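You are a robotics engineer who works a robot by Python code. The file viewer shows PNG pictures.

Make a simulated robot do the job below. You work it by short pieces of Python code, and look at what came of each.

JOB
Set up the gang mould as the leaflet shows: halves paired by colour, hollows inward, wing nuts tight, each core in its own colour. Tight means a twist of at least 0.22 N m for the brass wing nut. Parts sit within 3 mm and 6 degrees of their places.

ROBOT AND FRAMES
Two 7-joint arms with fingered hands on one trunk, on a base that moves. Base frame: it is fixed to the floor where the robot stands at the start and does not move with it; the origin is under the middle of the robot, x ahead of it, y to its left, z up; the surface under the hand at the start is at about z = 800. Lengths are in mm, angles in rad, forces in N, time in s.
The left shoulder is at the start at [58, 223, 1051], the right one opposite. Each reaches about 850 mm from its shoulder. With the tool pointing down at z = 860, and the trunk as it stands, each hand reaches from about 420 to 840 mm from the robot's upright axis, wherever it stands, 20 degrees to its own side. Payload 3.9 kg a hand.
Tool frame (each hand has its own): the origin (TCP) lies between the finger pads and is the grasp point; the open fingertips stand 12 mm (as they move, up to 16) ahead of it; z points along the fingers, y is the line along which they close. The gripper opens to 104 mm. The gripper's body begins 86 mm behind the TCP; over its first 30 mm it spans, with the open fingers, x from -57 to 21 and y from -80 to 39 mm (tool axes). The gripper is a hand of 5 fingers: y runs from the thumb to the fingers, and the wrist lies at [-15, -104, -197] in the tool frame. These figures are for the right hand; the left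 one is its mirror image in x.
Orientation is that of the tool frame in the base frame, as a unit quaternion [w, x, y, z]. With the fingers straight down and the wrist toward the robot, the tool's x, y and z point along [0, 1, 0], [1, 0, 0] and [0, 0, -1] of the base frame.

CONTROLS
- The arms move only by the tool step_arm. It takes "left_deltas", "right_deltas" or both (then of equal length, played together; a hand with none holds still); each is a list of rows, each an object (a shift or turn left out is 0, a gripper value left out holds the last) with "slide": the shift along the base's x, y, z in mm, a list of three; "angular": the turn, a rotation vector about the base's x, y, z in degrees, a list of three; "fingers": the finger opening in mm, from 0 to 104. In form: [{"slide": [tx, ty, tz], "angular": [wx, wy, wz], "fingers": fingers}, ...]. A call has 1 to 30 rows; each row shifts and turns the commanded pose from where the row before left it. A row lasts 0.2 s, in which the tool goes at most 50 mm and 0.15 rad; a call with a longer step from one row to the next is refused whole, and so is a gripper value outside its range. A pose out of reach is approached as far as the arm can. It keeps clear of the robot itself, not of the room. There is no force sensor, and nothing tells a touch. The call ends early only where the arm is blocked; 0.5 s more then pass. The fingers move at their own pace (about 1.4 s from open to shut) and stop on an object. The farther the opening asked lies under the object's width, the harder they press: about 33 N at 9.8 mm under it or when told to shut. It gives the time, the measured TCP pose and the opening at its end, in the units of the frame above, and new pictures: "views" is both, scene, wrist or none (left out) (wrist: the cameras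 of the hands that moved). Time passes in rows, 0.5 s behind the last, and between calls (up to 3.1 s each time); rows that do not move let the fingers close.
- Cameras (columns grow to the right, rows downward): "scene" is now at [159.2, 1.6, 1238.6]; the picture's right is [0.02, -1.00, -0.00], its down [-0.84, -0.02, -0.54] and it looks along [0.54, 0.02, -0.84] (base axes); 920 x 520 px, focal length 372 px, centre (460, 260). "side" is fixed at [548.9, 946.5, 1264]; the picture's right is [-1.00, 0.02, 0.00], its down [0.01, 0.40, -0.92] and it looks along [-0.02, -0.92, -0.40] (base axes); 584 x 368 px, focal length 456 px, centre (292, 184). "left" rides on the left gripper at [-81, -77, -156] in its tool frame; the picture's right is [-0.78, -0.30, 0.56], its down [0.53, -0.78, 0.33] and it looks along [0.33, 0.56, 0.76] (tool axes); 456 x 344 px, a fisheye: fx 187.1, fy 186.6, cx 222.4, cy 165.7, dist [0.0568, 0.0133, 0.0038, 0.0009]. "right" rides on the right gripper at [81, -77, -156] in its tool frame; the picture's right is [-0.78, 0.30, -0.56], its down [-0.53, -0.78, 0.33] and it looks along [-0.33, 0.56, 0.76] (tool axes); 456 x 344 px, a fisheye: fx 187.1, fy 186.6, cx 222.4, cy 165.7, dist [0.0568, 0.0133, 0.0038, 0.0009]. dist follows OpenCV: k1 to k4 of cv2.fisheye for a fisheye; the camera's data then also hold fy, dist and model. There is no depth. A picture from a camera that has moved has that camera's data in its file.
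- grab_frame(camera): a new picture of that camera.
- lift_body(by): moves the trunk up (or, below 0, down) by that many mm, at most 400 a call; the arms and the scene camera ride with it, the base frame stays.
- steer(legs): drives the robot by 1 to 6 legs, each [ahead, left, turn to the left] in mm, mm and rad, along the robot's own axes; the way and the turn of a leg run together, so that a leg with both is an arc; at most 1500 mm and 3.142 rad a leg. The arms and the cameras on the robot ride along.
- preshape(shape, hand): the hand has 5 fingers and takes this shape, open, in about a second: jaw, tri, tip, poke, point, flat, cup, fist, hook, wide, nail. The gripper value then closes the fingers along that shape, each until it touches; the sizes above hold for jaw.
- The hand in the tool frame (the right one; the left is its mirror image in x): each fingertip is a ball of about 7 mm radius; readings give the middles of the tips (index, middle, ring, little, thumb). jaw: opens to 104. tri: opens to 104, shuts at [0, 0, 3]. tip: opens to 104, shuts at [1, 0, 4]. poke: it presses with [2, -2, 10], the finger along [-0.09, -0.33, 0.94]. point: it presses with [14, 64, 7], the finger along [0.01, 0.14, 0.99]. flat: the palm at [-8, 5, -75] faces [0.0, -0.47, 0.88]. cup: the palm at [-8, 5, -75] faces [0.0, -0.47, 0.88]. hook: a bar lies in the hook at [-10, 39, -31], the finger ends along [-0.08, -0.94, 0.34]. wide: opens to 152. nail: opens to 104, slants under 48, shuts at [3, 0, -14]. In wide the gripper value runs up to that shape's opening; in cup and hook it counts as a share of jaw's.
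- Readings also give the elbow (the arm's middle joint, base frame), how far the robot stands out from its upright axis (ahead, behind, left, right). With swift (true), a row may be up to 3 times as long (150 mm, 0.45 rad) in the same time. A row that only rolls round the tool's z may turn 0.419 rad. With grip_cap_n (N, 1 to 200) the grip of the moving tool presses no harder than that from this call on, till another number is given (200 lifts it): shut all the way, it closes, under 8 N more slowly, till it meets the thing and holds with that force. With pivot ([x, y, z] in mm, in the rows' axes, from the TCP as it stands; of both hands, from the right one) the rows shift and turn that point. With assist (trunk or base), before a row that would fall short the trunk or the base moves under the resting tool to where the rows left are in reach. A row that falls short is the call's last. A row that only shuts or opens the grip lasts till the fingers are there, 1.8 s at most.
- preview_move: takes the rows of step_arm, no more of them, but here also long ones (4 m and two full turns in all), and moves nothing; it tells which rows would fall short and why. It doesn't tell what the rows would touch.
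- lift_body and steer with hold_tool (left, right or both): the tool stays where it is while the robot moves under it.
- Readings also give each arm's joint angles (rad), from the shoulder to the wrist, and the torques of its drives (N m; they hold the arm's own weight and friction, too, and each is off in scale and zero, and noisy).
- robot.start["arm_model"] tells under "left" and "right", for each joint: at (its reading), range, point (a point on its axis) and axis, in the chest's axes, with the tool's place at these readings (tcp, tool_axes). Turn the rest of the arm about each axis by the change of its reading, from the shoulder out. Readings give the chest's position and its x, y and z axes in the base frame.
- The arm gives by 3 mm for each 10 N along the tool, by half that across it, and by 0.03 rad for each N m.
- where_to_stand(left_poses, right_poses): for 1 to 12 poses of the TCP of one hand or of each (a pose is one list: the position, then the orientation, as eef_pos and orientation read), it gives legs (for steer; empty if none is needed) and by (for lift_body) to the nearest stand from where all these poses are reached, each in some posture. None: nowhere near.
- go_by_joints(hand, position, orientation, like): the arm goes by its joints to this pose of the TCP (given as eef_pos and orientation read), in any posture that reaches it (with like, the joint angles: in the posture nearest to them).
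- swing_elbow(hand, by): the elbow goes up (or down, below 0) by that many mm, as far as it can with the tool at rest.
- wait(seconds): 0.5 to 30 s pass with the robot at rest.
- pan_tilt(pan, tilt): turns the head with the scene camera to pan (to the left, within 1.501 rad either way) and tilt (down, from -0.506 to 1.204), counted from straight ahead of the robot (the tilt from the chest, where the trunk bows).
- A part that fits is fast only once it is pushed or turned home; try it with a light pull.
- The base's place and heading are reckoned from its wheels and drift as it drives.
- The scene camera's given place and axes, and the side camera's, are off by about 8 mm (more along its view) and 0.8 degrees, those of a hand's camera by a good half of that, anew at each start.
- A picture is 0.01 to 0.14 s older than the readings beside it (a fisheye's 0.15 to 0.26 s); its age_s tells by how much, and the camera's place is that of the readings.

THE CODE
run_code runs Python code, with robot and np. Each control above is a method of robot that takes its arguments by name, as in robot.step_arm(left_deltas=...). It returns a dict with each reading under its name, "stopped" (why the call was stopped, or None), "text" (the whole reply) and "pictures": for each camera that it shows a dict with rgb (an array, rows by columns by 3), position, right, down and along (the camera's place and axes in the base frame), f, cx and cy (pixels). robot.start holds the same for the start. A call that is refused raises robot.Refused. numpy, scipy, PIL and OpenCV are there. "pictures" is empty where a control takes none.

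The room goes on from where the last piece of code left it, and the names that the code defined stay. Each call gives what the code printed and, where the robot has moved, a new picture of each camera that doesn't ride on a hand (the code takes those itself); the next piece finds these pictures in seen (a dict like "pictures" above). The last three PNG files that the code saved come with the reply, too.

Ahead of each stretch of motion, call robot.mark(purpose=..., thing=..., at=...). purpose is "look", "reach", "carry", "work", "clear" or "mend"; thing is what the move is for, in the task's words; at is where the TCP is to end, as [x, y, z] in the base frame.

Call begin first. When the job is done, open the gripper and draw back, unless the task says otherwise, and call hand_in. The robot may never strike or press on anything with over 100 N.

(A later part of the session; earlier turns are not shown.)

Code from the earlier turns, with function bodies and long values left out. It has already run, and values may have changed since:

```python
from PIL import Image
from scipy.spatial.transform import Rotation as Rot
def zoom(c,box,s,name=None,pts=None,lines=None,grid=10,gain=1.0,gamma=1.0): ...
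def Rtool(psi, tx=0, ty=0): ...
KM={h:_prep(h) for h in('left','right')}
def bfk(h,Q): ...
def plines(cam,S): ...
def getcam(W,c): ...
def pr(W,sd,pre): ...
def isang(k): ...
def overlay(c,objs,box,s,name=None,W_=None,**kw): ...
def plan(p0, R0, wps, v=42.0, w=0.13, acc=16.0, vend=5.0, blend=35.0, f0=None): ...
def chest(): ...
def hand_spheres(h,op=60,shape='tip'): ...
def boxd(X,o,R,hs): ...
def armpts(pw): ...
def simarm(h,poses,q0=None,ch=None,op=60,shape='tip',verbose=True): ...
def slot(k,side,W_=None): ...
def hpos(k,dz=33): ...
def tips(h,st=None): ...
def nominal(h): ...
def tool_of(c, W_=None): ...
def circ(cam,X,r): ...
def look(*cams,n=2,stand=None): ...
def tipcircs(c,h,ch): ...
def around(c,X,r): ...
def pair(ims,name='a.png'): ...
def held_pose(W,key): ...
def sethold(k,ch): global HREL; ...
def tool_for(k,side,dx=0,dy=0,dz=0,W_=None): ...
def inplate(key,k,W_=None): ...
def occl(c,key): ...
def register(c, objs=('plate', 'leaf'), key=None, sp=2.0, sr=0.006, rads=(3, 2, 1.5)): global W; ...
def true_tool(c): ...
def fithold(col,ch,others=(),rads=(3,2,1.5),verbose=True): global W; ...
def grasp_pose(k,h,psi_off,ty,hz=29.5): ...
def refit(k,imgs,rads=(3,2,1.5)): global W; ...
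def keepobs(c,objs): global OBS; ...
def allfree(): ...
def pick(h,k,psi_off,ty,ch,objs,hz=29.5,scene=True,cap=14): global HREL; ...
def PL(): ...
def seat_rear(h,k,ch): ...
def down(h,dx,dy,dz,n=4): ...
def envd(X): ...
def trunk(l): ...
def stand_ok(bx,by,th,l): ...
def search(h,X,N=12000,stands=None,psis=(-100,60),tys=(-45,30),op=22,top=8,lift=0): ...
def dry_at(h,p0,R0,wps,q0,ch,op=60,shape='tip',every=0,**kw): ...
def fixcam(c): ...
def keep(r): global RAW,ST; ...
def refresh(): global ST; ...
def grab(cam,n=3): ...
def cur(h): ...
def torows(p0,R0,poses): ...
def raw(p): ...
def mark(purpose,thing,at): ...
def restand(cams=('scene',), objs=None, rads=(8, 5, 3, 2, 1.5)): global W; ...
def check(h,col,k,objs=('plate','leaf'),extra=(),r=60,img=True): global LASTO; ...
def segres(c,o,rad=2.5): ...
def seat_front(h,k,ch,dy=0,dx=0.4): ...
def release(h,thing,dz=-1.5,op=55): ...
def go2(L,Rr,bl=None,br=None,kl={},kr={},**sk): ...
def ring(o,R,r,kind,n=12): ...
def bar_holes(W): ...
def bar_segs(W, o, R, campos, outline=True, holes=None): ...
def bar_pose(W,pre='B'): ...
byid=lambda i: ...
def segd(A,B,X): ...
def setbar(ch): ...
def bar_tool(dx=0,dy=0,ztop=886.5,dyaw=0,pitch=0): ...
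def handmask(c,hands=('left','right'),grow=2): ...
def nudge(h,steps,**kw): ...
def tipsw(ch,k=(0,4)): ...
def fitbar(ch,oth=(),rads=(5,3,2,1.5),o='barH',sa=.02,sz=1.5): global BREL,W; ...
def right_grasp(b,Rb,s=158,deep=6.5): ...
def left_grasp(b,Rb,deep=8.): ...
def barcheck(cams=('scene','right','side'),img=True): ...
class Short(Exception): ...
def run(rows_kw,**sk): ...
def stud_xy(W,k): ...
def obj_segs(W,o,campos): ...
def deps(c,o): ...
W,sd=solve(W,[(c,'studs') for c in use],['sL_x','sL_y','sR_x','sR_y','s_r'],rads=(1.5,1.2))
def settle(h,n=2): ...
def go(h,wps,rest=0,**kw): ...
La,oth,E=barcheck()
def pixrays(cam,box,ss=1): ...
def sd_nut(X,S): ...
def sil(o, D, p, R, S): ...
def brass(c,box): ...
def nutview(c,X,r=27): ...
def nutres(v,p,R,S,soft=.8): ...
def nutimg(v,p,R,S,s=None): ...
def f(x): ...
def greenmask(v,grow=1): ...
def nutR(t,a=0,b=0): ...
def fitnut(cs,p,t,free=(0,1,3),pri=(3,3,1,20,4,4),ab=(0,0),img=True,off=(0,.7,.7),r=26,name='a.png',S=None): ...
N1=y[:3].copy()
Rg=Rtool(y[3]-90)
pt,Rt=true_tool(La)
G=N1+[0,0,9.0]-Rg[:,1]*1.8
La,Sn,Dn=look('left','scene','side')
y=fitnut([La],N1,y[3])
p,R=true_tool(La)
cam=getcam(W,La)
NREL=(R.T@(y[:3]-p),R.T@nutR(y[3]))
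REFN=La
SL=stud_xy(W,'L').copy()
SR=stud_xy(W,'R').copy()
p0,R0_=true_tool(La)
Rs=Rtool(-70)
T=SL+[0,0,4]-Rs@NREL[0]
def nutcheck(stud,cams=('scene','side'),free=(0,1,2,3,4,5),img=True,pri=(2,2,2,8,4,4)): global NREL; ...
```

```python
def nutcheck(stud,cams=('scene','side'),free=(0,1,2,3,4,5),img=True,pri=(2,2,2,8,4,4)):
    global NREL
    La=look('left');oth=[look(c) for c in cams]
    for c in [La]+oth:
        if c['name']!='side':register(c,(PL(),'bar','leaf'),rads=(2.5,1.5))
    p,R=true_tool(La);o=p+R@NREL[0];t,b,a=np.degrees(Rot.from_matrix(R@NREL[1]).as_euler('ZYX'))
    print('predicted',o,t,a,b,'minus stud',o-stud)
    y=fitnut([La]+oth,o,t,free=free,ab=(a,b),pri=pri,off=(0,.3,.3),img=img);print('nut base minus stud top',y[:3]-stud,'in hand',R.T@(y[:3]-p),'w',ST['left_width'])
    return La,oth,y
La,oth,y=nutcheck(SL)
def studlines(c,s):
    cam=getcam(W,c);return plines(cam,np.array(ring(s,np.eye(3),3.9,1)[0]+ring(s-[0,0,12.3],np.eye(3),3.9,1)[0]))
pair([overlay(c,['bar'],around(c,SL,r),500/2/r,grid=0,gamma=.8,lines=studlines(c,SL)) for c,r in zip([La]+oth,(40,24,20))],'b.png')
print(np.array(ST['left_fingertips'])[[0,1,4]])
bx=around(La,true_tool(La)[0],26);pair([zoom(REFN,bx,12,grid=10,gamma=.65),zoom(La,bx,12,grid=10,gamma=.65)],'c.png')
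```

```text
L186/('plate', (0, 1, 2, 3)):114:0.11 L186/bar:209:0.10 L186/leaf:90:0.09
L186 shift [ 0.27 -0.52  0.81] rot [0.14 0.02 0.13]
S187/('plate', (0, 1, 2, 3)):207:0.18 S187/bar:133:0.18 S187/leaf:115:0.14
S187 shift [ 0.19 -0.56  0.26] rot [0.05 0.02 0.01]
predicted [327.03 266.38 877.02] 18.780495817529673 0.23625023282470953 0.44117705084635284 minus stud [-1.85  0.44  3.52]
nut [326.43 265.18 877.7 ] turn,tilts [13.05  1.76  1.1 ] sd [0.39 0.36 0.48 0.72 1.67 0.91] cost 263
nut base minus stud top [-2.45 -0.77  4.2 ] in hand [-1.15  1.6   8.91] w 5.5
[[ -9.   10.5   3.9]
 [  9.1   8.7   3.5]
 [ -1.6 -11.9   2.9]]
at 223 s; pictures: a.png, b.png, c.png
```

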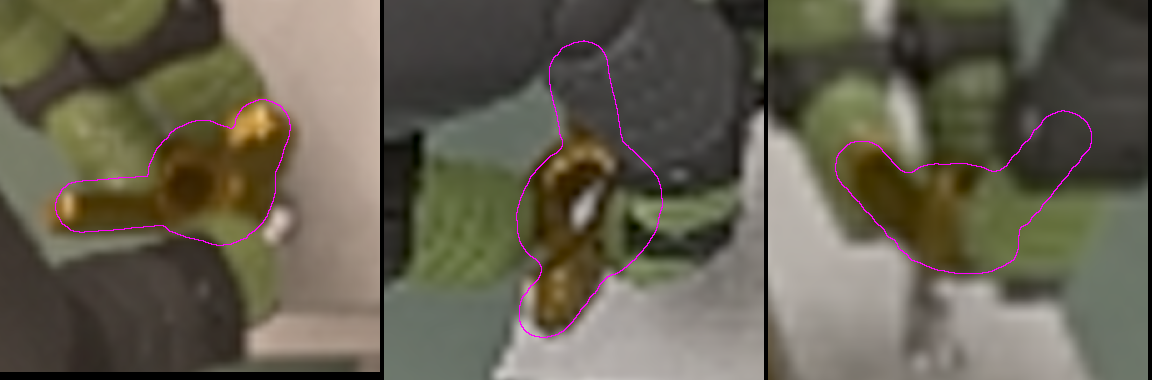

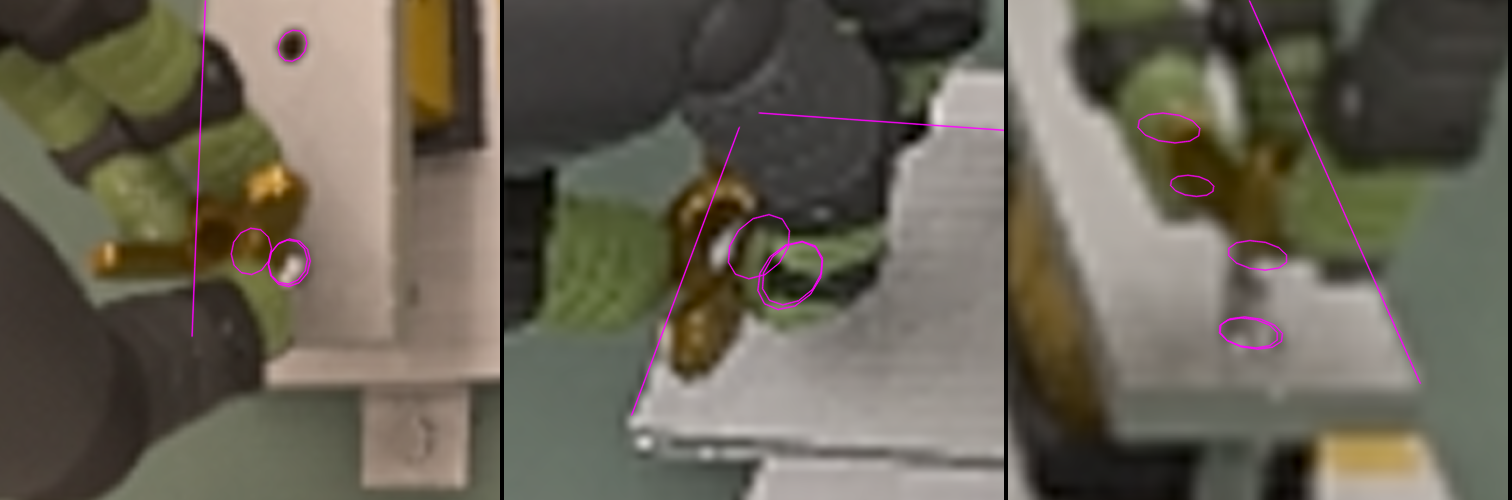

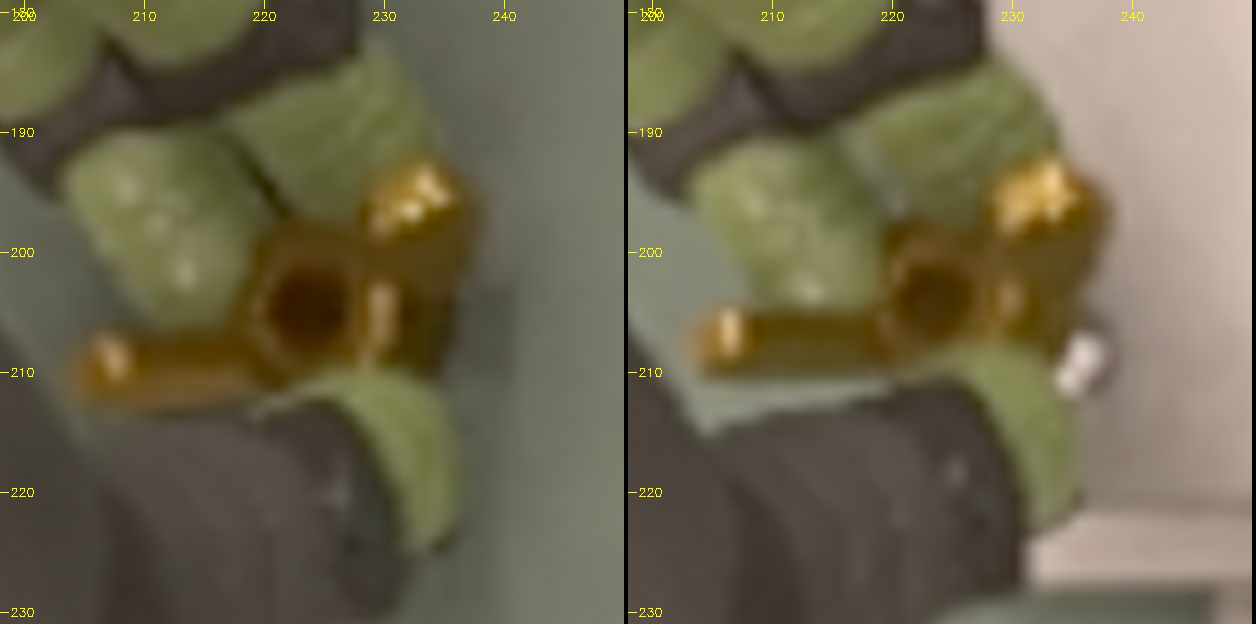

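```python
p,R=true_tool(La);NREL=(np.array([-.8,1.7,9.3]),R.T@nutR(13.05,1,.6));REFN2=La
d=SL+[0,0,1.6]-(p+R@NREL[0]);print(d)
nudge('left',[d*[.6,.6,.3],d*[.4,.4,.7],[0,0,0],[0,0,0]])
La,oth,y=nutcheck(SL)
pair([overlay(c,['bar'],around(c,SL,r),500/2/r,grid=0,gamma=.8,lines=studlines(c,SL)) for c,r in zip([La]+oth,(30,20,20))],'b.png')
print(ST['left_joint torques'])
```

```text
[ 2.09  0.74 -2.21]
L189/('plate', (0, 1, 2, 3)):152:0.23 L189/bar:210:0.12 L189/leaf:90:0.08
L189 shift [ 0.59 -0.05  0.49] rot [0.08 0.07 0.12]
S190/('plate', (0, 1, 2, 3)):208:0.18 S190/bar:138:0.19 S190/leaf:115:0.13
S190 shift [ 0.25 -0.59  0.24] rot [0.05 0.02 0.01]
predicted [330.33 264.83 875.3 ] 13.061532646020689 0.9813300138575941 0.6045171316715152 minus stud [ 1.44 -1.11  1.8 ]
nut [329.68 265.08 876.3 ] turn,tilts [12.95  1.95  0.7 ] sd [0.4  0.35 0.49 0.71 1.64 0.95] cost 274
nut base minus stud top [ 0.8  -0.86  2.8 ] in hand [-1.32  1.23  8.31] w 5.5
[4.91, 8.61, 3.69, 3.73, 0.21, 0.44, 0.15]
at 224 s; pictures: scene, side, a.png, b.png
```

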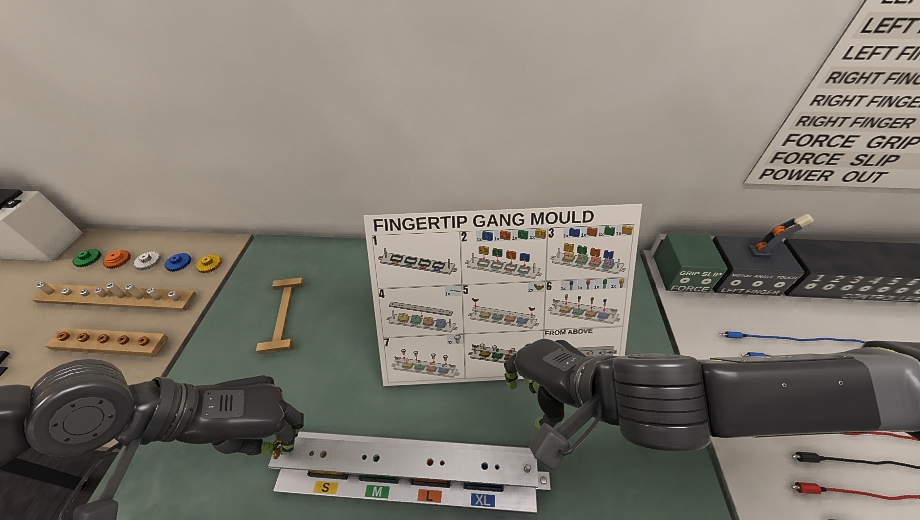

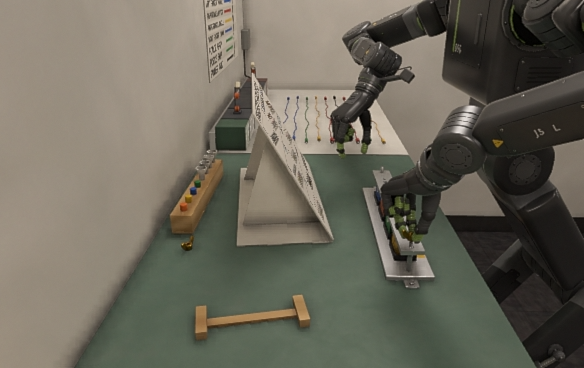

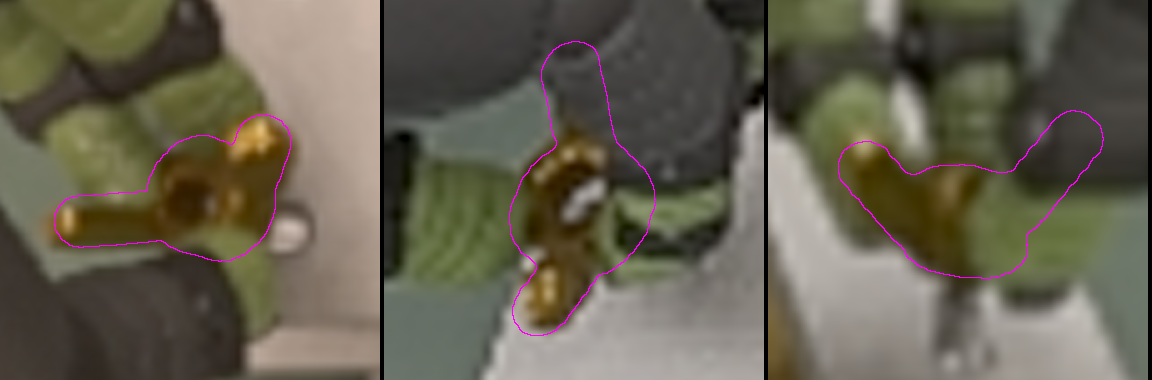

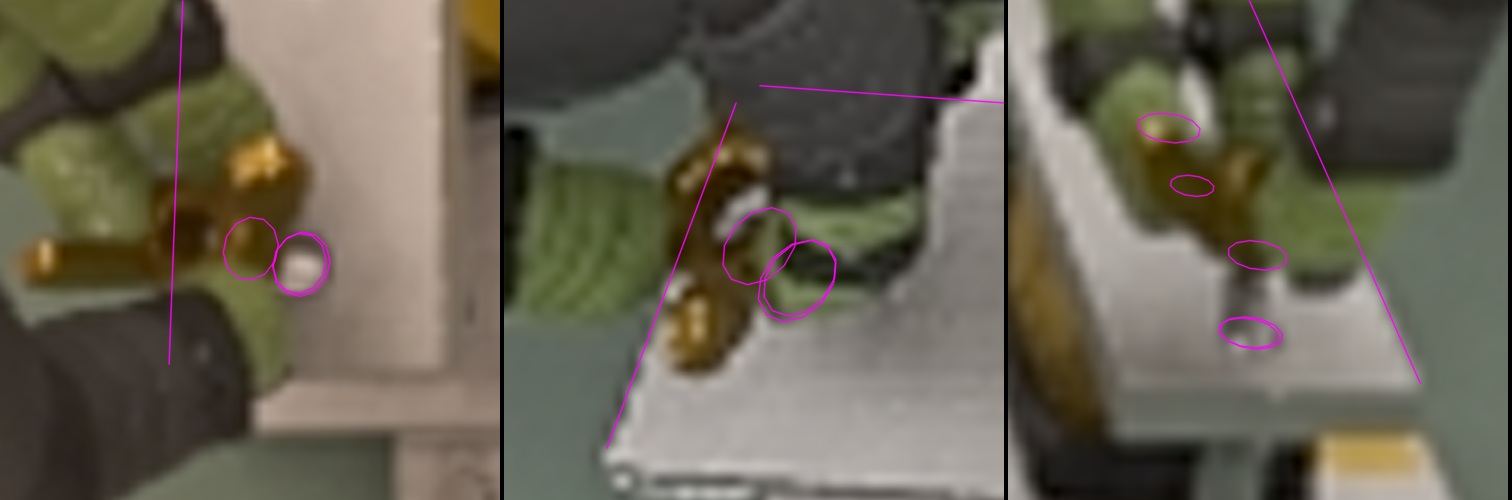

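```python
nudge('left',[[-.9,.9,-.5],[0,0,-1.5],[0,0,-2],[0,0,-1.5],[0,0,0],[0,0,0]])
La,oth,y=nutcheck(SL)
bx=around(La,true_tool(La)[0],26);pair([zoom(REFN2,bx,12,grid=10,gamma=.65),zoom(La,bx,12,grid=10,gamma=.65)],'c.png')
print(ST['left_joint torques'],np.array(ST['left_fingertips'])[[0,1,4]])
```

```text
L192/('plate', (0, 1, 2, 3)):149:0.18 L192/bar:207:0.11 L192/leaf:90:0.08
L192 shift [ 1.45 -0.52  0.67] rot [ 0.16 -0.03  0.12]
S193/('plate', (0, 1, 2, 3)):207:0.17 S193/bar:139:0.19 S193/leaf:115:0.14
S193 shift [ 0.31 -0.49  0.27] rot [0.05 0.03 0.01]
predicted [329.98 265.49 868.74] 13.04044692319694 0.9361814172957338 0.6063343323402125 minus stud [ 1.1  -0.45 -4.76]
nut [329.12 266.   869.58] turn,tilts [13.12  3.7   1.69] sd [0.39 0.34 0.5  0.73 1.56 0.91] cost 293
nut base minus stud top [ 0.24  0.06 -3.92] in hand [-1.43  0.92  8.46] w 5.5
[5.37, 8.84, 3.67, 3.76, 0.14, 0.46, 0.14] [[ -9.   10.5   3.9]
 [  8.5   9.    5.4]
 [  0.5 -12.    2.5]]
at 225 s; pictures: scene, side, a.png, c.png
```

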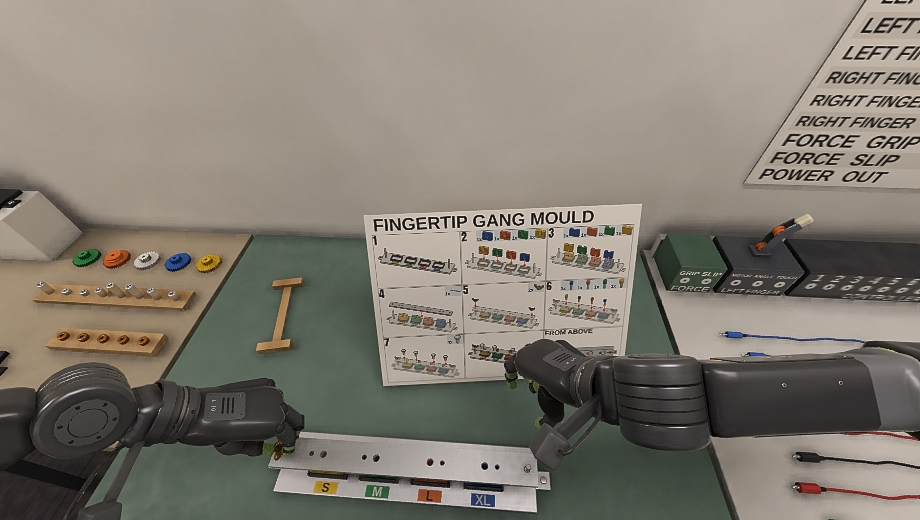

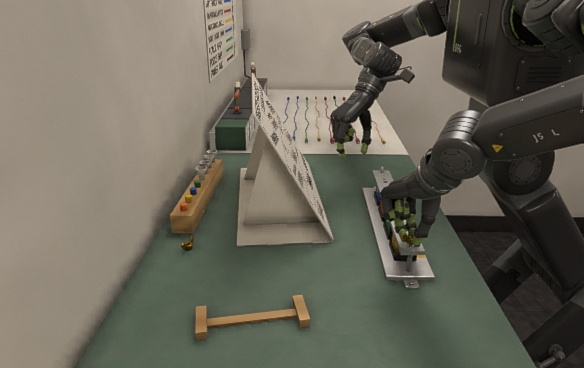

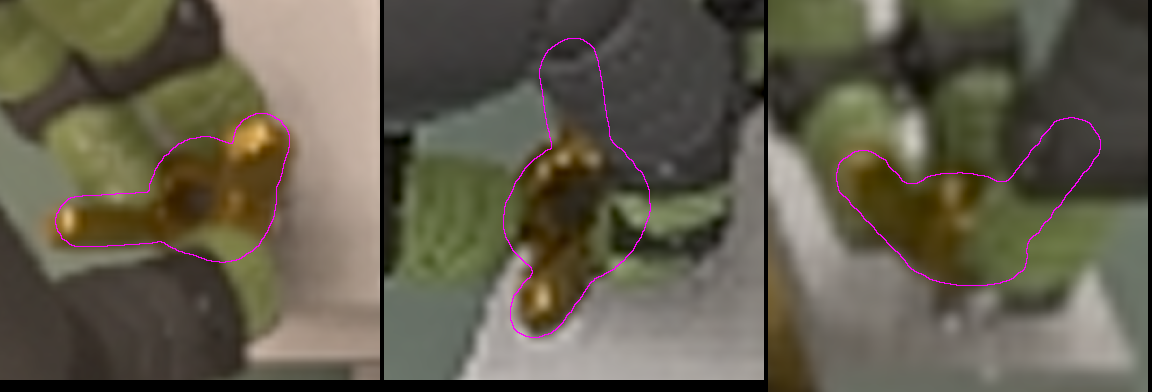

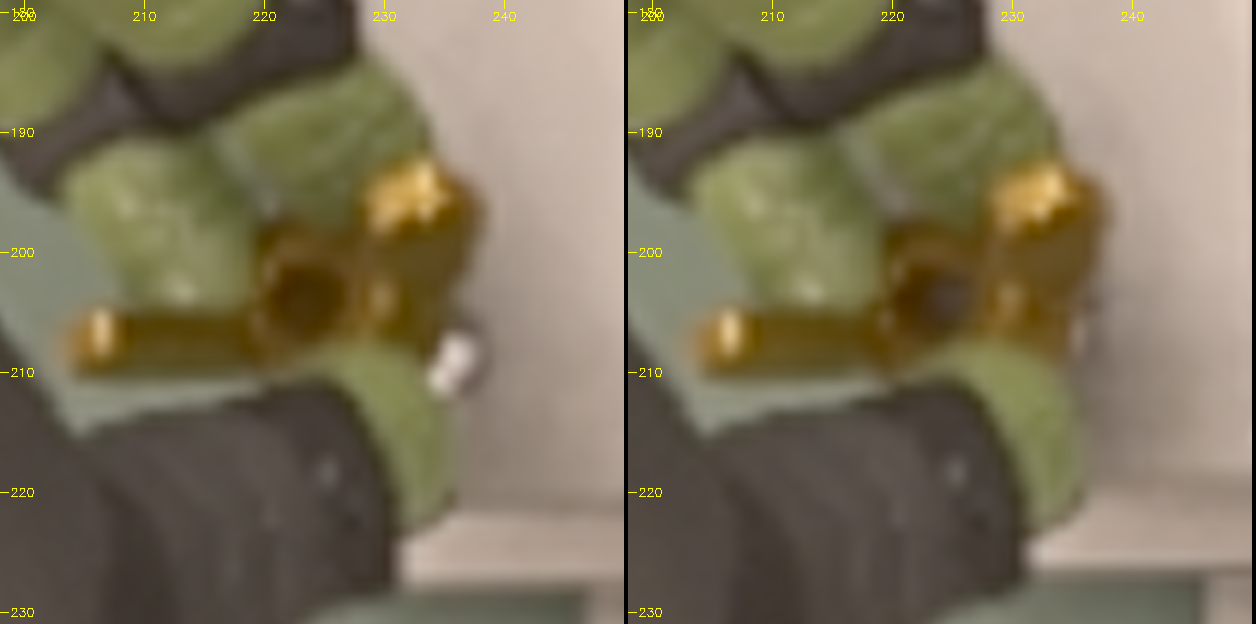

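```python
def jac(h,st=None,X=None):
    st=st or ST;cp,ca=np.array(st['chest position']),np.array(st['chest axes']).T;q=np.array(st[h+'_joint angles'],float)
    Q=np.vstack([q,q+np.eye(7)*1e-4]);o=bfk(h,Q);P_=o[0]@ca.T;Rr=ca@o[1]
    Jv=(P_[1:]-P_[0])/1e-4/1000;Jw=np.array([Rot.from_matrix(Rr[i+1]@Rr[0].T).as_rotvec() for i in range(7)])/1e-4
    return Jv,Jw
def wrench(h,t0,st=None):
    # force and moment that the hand puts on the thing (N, N m), from the change of the drives' torques
    st=st or ST;Jv,Jw=jac(h,st);d=np.array(st[h+'_joint torques'])-t0;sg=np.array([.4,.4,.25,.25,.08,.06,.04])
    A=np.c_[Jv,Jw]/sg[:,None];pr=np.diag([1/30]*3+[1/.15,1/.15,1/.3]);return np.linalg.lstsq(np.vstack([A,pr]),np.r_[d/sg,np.zeros(6)],rcond=None)[0]
print(jac('left'))
t0=np.array(ST['left_joint torques'])
nudge('left',[[-.4,.2,-2],[0,0,-2],[0,0,0],[0,0,0]])
La,oth,y=nutcheck(SL)
bx=around(La,true_tool(La)[0],26);pair([zoom(REFN2,bx,12,grid=10,gamma=.65),zoom(La,bx,12,grid=10,gamma=.65)],'c.png')
print(ST['left_joint torques'],wrench('left',t0),np.array(ST['left_fingertips'])[[0,1,4]])
```

```text
(array([[ 0.35,  0.  ,  0.21],
       [-0.03,  0.41,  0.03],
       [ 0.35,  0.  ,  0.21],
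       [-0.22, -0.38,  0.18],
       [-0.08, -0.1 ,  0.04],
       [ 0.19, -0.1 ,  0.07],
       [-0.03, -0.02,  0.01]]), array([[ 0.  , -1.  ,  0.  ],
       [ 0.8 ,  0.  ,  0.6 ],
       [ 0.04, -1.  , -0.04],
       [-0.64,  0.01, -0.77],
       [-0.58,  0.66,  0.49],
       [-0.53, -0.75,  0.39],
       [-0.21,  0.56,  0.8 ]]))
L195/('plate', (0, 1, 2, 3)):108:0.12 L195/bar:211:0.11 L195/leaf:90:0.07
L195 shift [ 1.36 -1.92  1.6 ] rot [0.12 0.15 0.1 ]
S196/('plate', (0, 1, 2, 3)):208:0.17 S196/bar:142:0.20 S196/leaf:115:0.15
S196 shift [ 0.29 -0.43  0.19] rot [0.04 0.02 0.  ]
predicted [328.9  265.68 866.08] 13.059070113267628 0.9213604495668066 0.615719769658273 minus stud [ 0.01 -0.26 -7.42]
nut [328.97 266.17 866.87] turn,tilts [11.29  2.81 -0.92] sd [0.46 0.37 0.6  0.81 1.74 1.05] cost 315
nut base minus stud top [ 0.09  0.23 -6.63] in hand [-0.56  1.26  8.51] w 6.9
[5.18, 9.66, 3.9, 2.84, 0.13, 0.35, -0.03] [ 0.28  2.17  0.45 -0.17  0.03 -0.16] [[ -9.   10.5   3.9]
 [  9.2   9.1   4.1]
 [  0.5 -12.    2.5]]
at 226 s; pictures: scene, side, a.png, c.png
```

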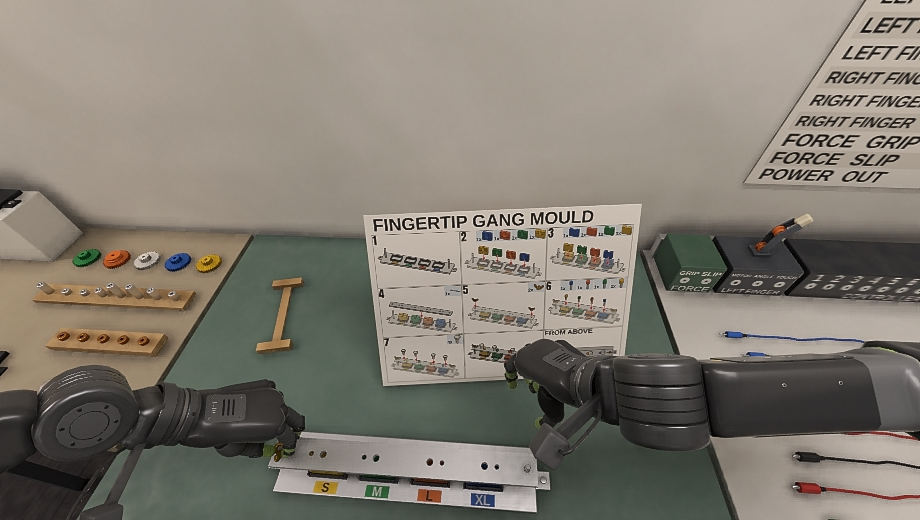

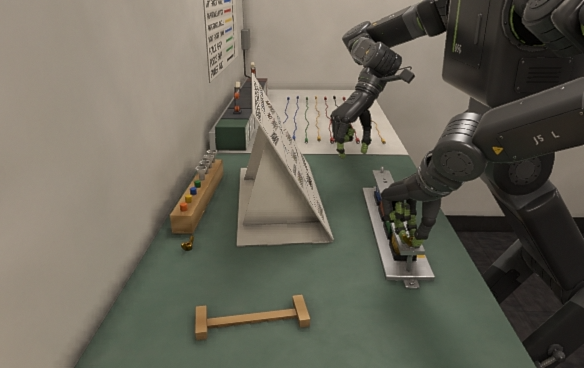

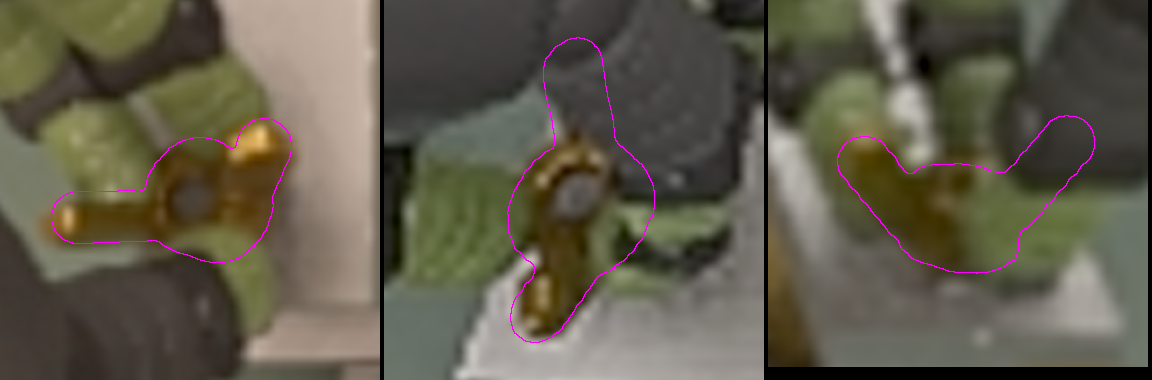

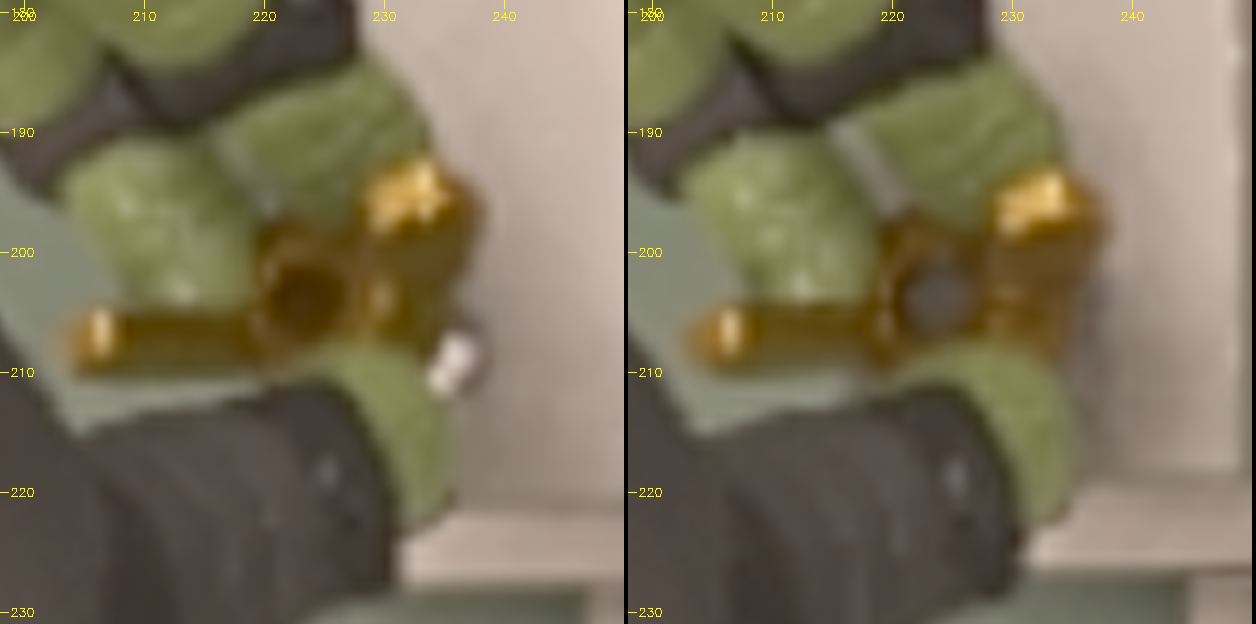

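```python
nudge('left',[[0,0,-1.5],[0,0,-1.],[0,0,0],[0,0,0]])
La,oth,y=nutcheck(SL)
bx=around(La,true_tool(La)[0],26);pair([zoom(REFN2,bx,12,grid=10,gamma=.65),zoom(La,bx,12,grid=10,gamma=.65)],'c.png')
print(ST['left_joint torques'],wrench('left',t0),np.array(ST['left_fingertips'])[[0,1,4]])
```

```text
L198/('plate', (0, 1, 2, 3)):109:0.13 L198/bar:210:0.12 L198/leaf:91:0.11
L198 shift [ 1.55 -0.18  1.26] rot [0.12 0.11 0.1 ]
S199/('plate', (0, 1, 2, 3)):207:0.18 S199/bar:136:0.20 S199/leaf:115:0.15
S199 shift [ 0.29 -0.39  0.28] rot [0.05 0.03 0.  ]
predicted [329.3  265.71 865.72] 13.093642878475636 0.8918298351205148 0.4502507524776932 minus stud [ 0.42 -0.23 -7.78]
nut [328.61 265.91 866.81] turn,tilts [10.93  2.62  0.93] sd [0.47 0.36 0.59 0.82 1.69 1.05] cost 324
nut base minus stud top [-0.28 -0.03 -6.69] in hand [-1.38  1.26  8.22] w 6.6
[4.3, 9.14, 2.99, 2.39, -0.02, 0.01, 0.03] [ 0.03  1.52 -3.65 -0.09  0.07 -0.09] [[ -9.8   9.2   3.6]
 [  9.2   9.1   4.1]
 [  0.5 -12.    2.5]]
at 227 s; pictures: scene, side, a.png, c.png
```

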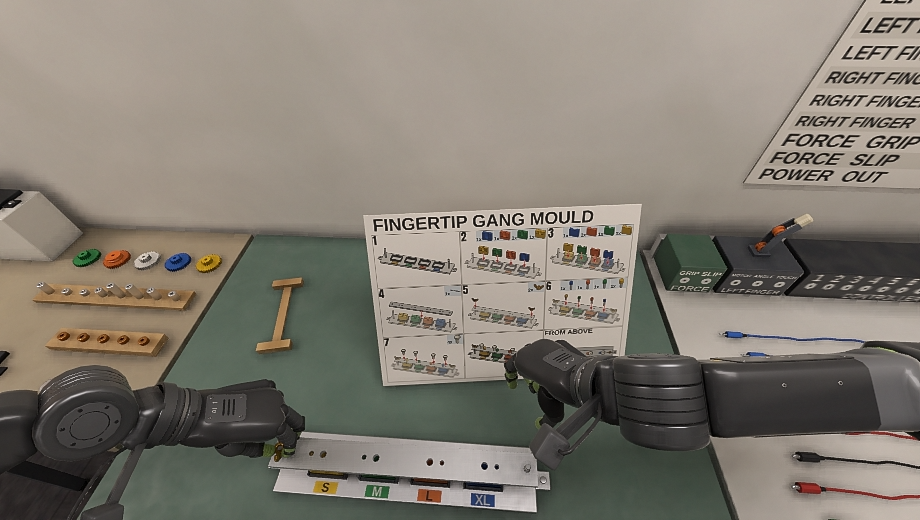

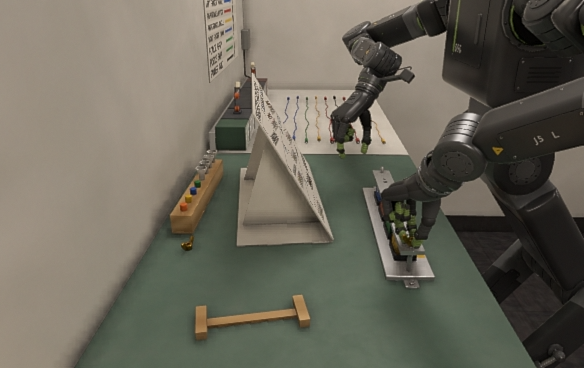

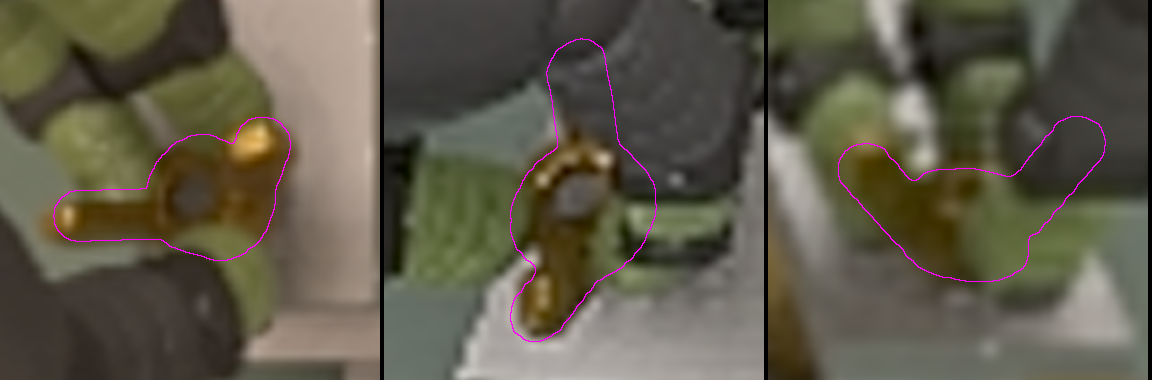

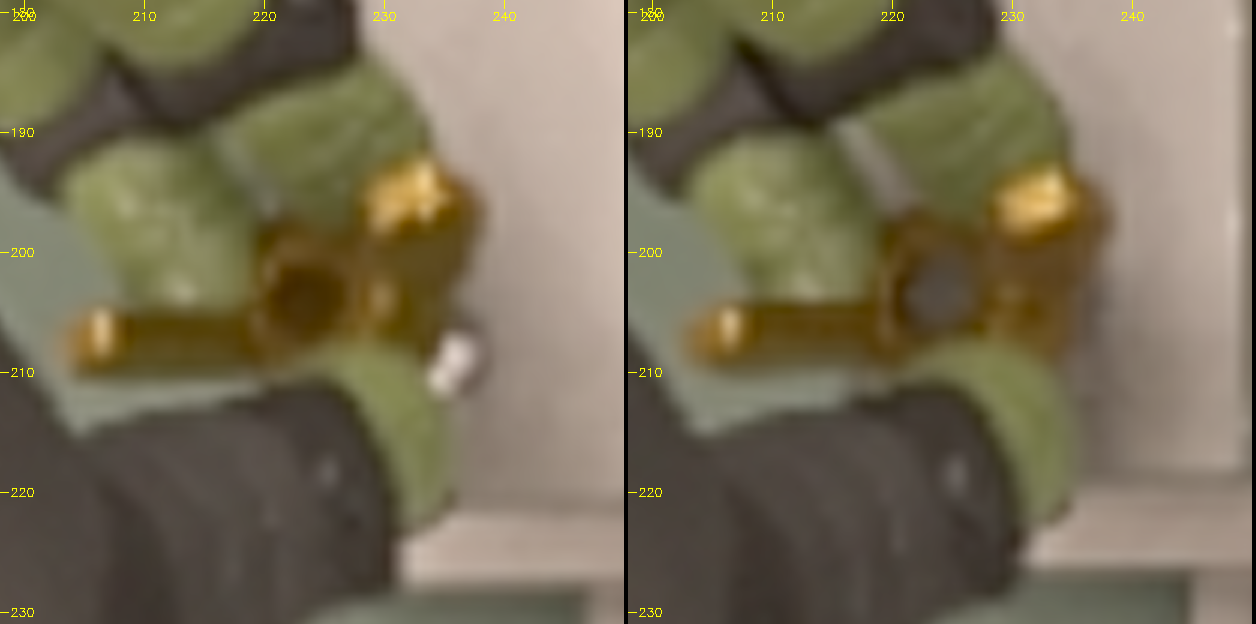

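```python
p,R=true_tool(La);piv=(SL-p)*[1,1,0];print(p,piv)
mark('work','wing nut',p+[0,0,-1])
st=[3,6]+[8]*18+[5,2]
rows=[{'slide':[0,0,-.6*a/160],'angular':[0,0,-a]} for a in st]+[{'slide':[0,0,0]}]*2
r=run({'left_deltas':rows},pivot=[float(a) for a in piv])
NREL=(np.array([-1.,1.3,8.9]),R.T@nutR(11,0,0))
La,oth,y=nutcheck(SL,free=(0,1,2,3))
bx=around(La,true_tool(La)[0],26);pair([zoom(REFN2,bx,12,grid=10,gamma=.65),zoom(La,bx,12,grid=10,gamma=.65)],'c.png')
print(ST['left_joint torques'],ST['left_joint angles'],np.array(ST['left_fingertips'])[[0,1,4]],true_tool(La)[0])
```

```text
[329.48 267.55 875.03] [-0.6  -1.61 -0.  ]
L201/('plate', (0, 1, 2, 3)):24:0.27 L201/bar:112:0.11 L201/leaf:0:0.00
L201 shift [-0.75 -0.59 -1.18] rot [-0.25 -0.01 -0.11]
S202/('plate', (0, 1, 2, 3)):193:0.17 S202/bar:117:0.19 S202/leaf:115:0.16
S202 shift [ 0.12 -0.34  0.23] rot [0.04 0.02 0.  ]
predicted [327.35 265.59 864.08] -149.56391052897965 -0.1415176537508624 0.042860435525625386 minus stud [-1.53 -0.36 -9.42]
nut [328.1  265.96 865.26] turn,tilts [-138.78   -0.14    0.04] sd [0.4  0.17 0.55 0.78] cost 190
nut base minus stud top [-0.78  0.02 -8.24] in hand [-1.82  1.1   7.72] w 5.4
[11.63, 1.19, 3.58, 1.87, -0.24, -0.72, 0.25] [1.323, 0.853, -1.899, 2.239, 1.463, -1.82, -2.532] [[ -7.9  11.3   4. ]
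 [  7.6   6.7   3.1]
 [  3.5 -10.6   2. ]] [327.39 263.94 872.97]
at 232 s; pictures: scene, side, a.png, c.png
```

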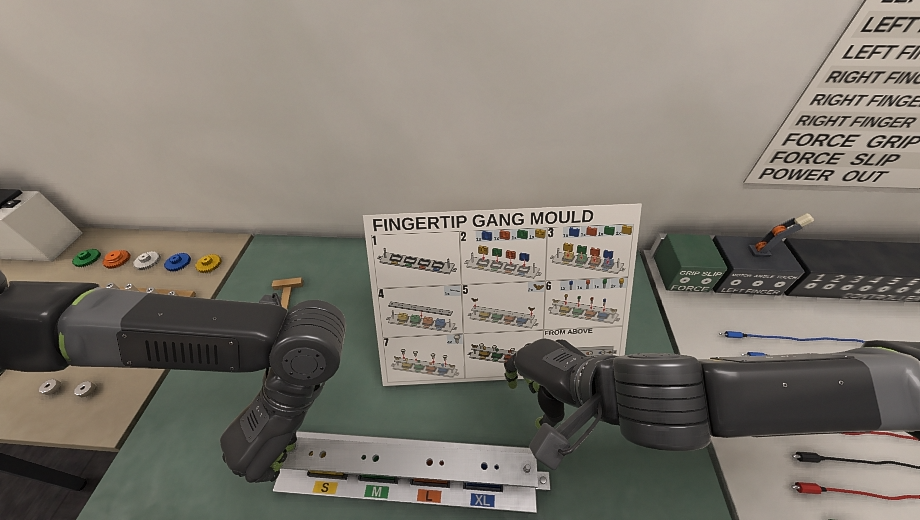

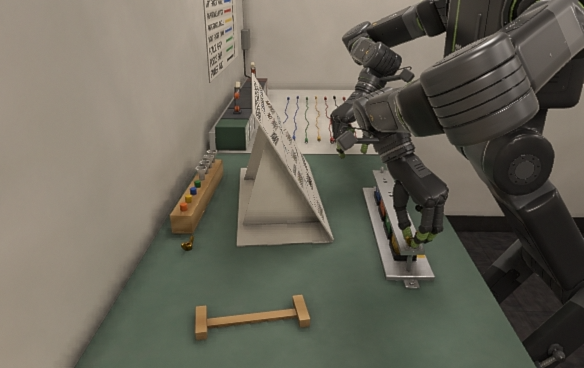

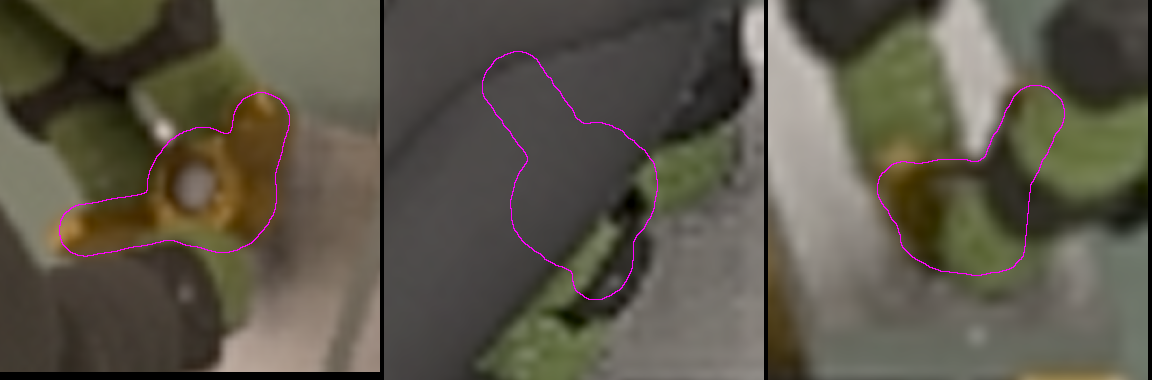

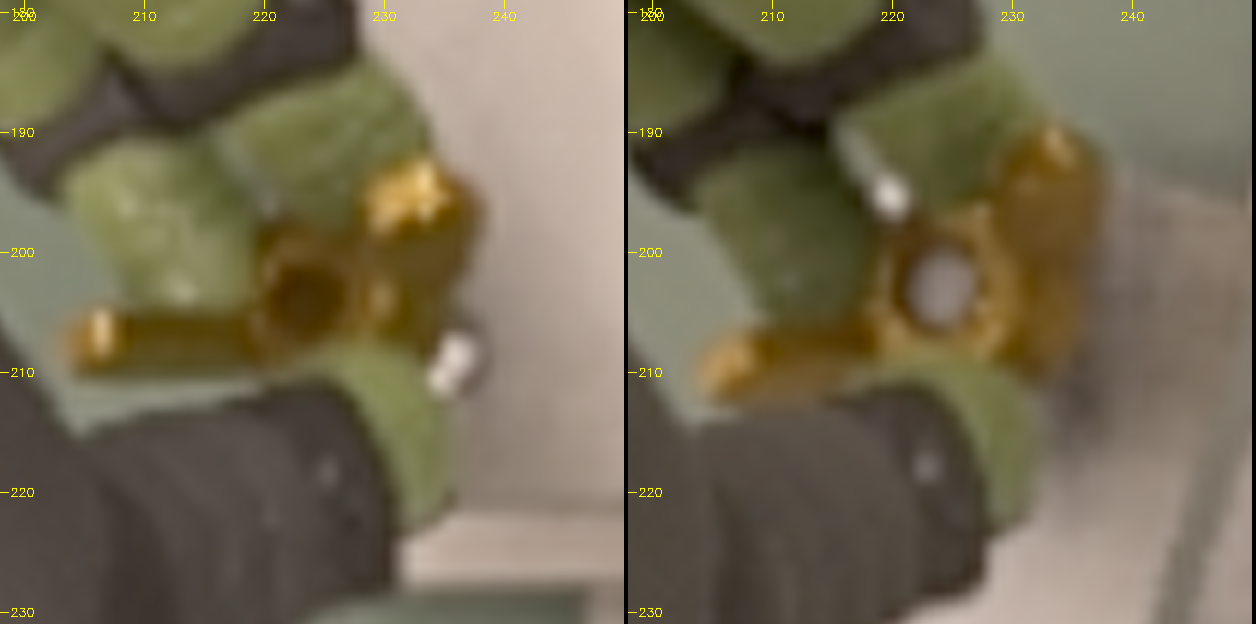

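```python
p,R=true_tool(La)
mark('clear','wing nut',p+[0,0,38])
keep(robot.step_arm(left_deltas=[{'fingers':26}]))
go('left',[(p+[0,0,24],R,30),(SL+[-6,-8,38],Rtool(-150),30)],base=(p,R),f0=26,v=30,w=.14)
mark('reach','wing nut',SL+[0,-15,8])
keep(robot.preshape(shape='poke',hand='left'))
print(ST['left_width'],np.array(ST['left_fingertips']))
La,Sn,Dn=look('left','scene','side')
for c in(La,Sn):register(c,(PL(),'bar','leaf'),rads=(2.5,1.5))
y=fitnut([La,Dn],SL+[0,0,-8],-139,free=(0,1,2,3),pri=(.3,.3,3,30,1,1),off=(.3,.3))
cam=getcam(W,La);Image.fromarray(zoom(La,(80,60,400,340),3.2,grid=0,gamma=.8,lines=[circ(cam,t,6) for t in tipsw(La,range(5))])).save('b.png')
```

```text
left at [323.49 261.24 911.07] err [ 0.6   3.3  -0.43] w 31.3 q [1.361, 1.23, -1.765, 2.155, 1.941, -1.382, -1.796] elb [244.5, 526.7, 1202.7] t 237.4
0.2 [[ -1.8   3.5   3.9]
 [ 10.   -3.  -44.9]
 [ 24.7  -6.7 -50.1]
 [ 38.2  -9.6 -54.9]
 [-10.7  -0.6 -37.6]]
L204/('plate', (0, 1, 2, 3)):26:0.13 L204/bar:6:0.09 L204/leaf:18:0.11
L204 shift [ 0.36 -0.4   0.53] rot [-0.11 -0.14 -0.07]
S205/('plate', (0, 1, 2, 3)):204:0.16 S205/bar:128:0.13 S205/leaf:115:0.15
S205 shift [-0.08 -0.31  0.04] rot [ 0.03 -0.01  0.01]
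nut [329.01 265.98 864.95] turn,tilts [-136.67    0.      0.  ] sd [0.24 0.28 0.66 0.87] cost 287
at 239 s; pictures: scene, side, a.png, b.png
```

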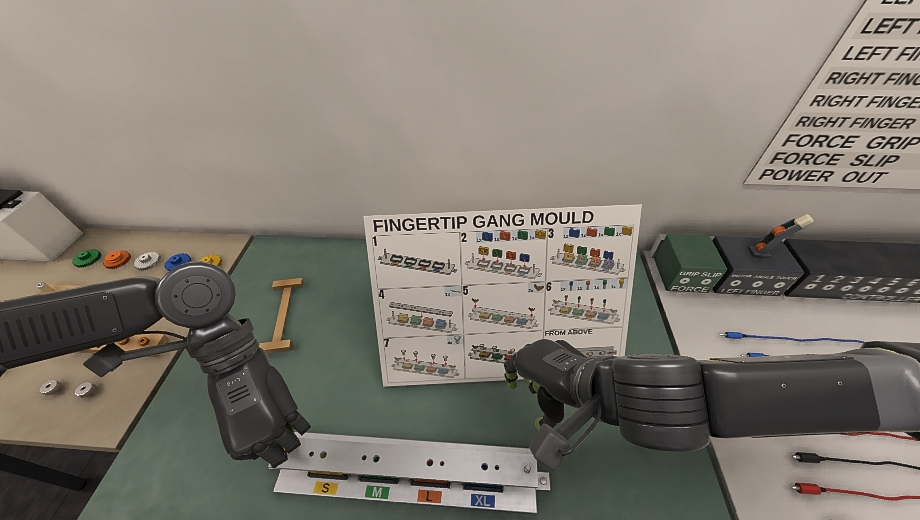

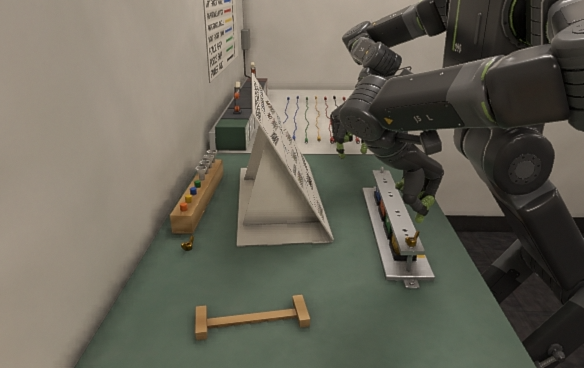

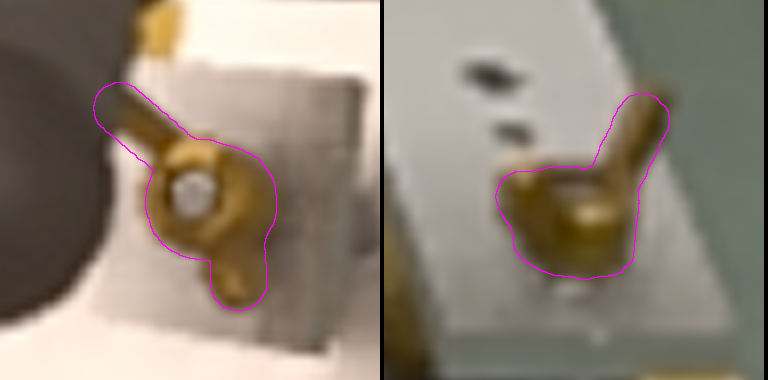

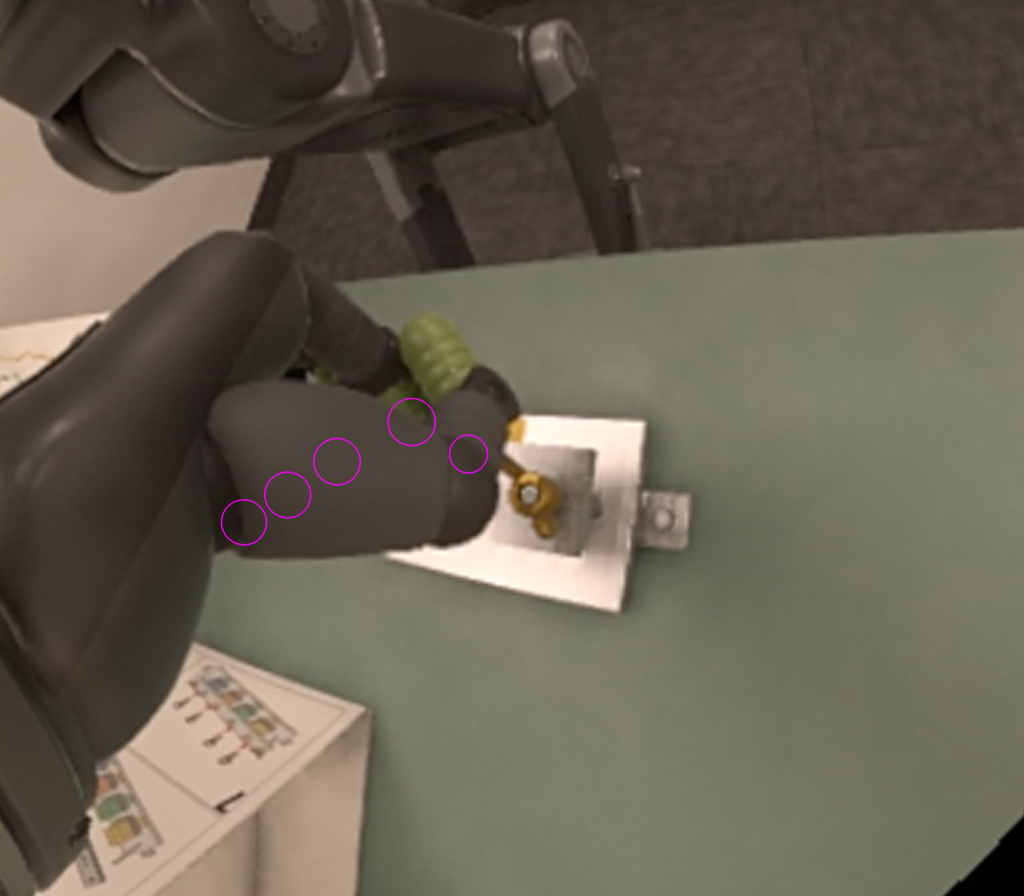

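```python
TIP=np.array([-2,3,3.])
def cpos(S,a,zb,R,r=16.): return np.array([S[0]+r*np.cos(np.radians(a)),S[1]+r*np.sin(np.radians(a)),zb+12.5])-R@TIP
def crankrows(S,a0,a1,z0,z1,R,r=16.,step=24,ease=True):
    n=max(1,int(np.ceil(abs(a1-a0)/step)));u=np.linspace(0,1,n+1)
    P_=[cpos(S,a0+(a1-a0)*k,z0+(z1-z0)*k,R,r) for k in u]
    return [(p,R,None) for p in P_[1:]]
D_a=Dn;p,R=true_tool(La);RC=Rtool(-150)
s0=cpos(SL,-62,865,RC);poses=plan(p,R,[(s0+[0,0,14],RC),(s0,RC)],v=14,acc=8,vend=5,blend=8)+crankrows(SL,-62,-360,865,863.3,RC)
mark('work','wing nut',poses[-1][0])
run({'left_deltas':torows(p,R,poses)+[{'slide':[0,0,0.]}]})
def crankcheck(S,zb,t,a,cams=('side','left'),t0=None):
    cs=[look(c,n=4 if c=='side' else 2) for c in cams]
    for c in cs:
        if c['name']!='side':register(c,(PL(),'bar','leaf'),rads=(2.5,1.5))
    return cs
Dn,La=crankcheck(SL,863,0,0)
y=fitnut([Dn],SL*[1,1,0]+[0,0,863.3],-391,free=(2,3),pri=(.3,.3,3,30,1,1),off=(0,))
p,R=true_tool(La);tp=p+R@TIP-SL;print('tip angle',np.degrees(np.arctan2(tp[1],tp[0])),'r',np.hypot(*tp[:2]),'z',tp[2]+873.5,ST['left_joint torques'],ST['left_fingertips'][0])
pair([zoom(D_a,around(Dn,SL,16),14,grid=0,gamma=.8),zoom(Dn,around(Dn,SL,16),14,grid=0,gamma=.8),zoom(La,around(La,SL,40),5.6,grid=0,gamma=.8)],'b.png')
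```

```text
L208/('plate', (0, 1, 2, 3)):26:0.14 L208/bar:17:0.33 L208/leaf:9:0.13
L208 shift [-0.13 -0.1   1.21] rot [-0.02 -0.02  0.11]
nut [328.88 265.94 864.98] turn,tilts [-382.7    0.     0. ] sd [0.32 4.46] cost 93
tip angle -5.2813417068990685 r 15.769077225524457 z 876.7052109690345 [9.72, 1.61, 4.0, 3.09, 0.78, -0.14, 0.06] [-2.8, -2.7, 2.5]
at 243 s; pictures: scene, side, a.png, b.png
```

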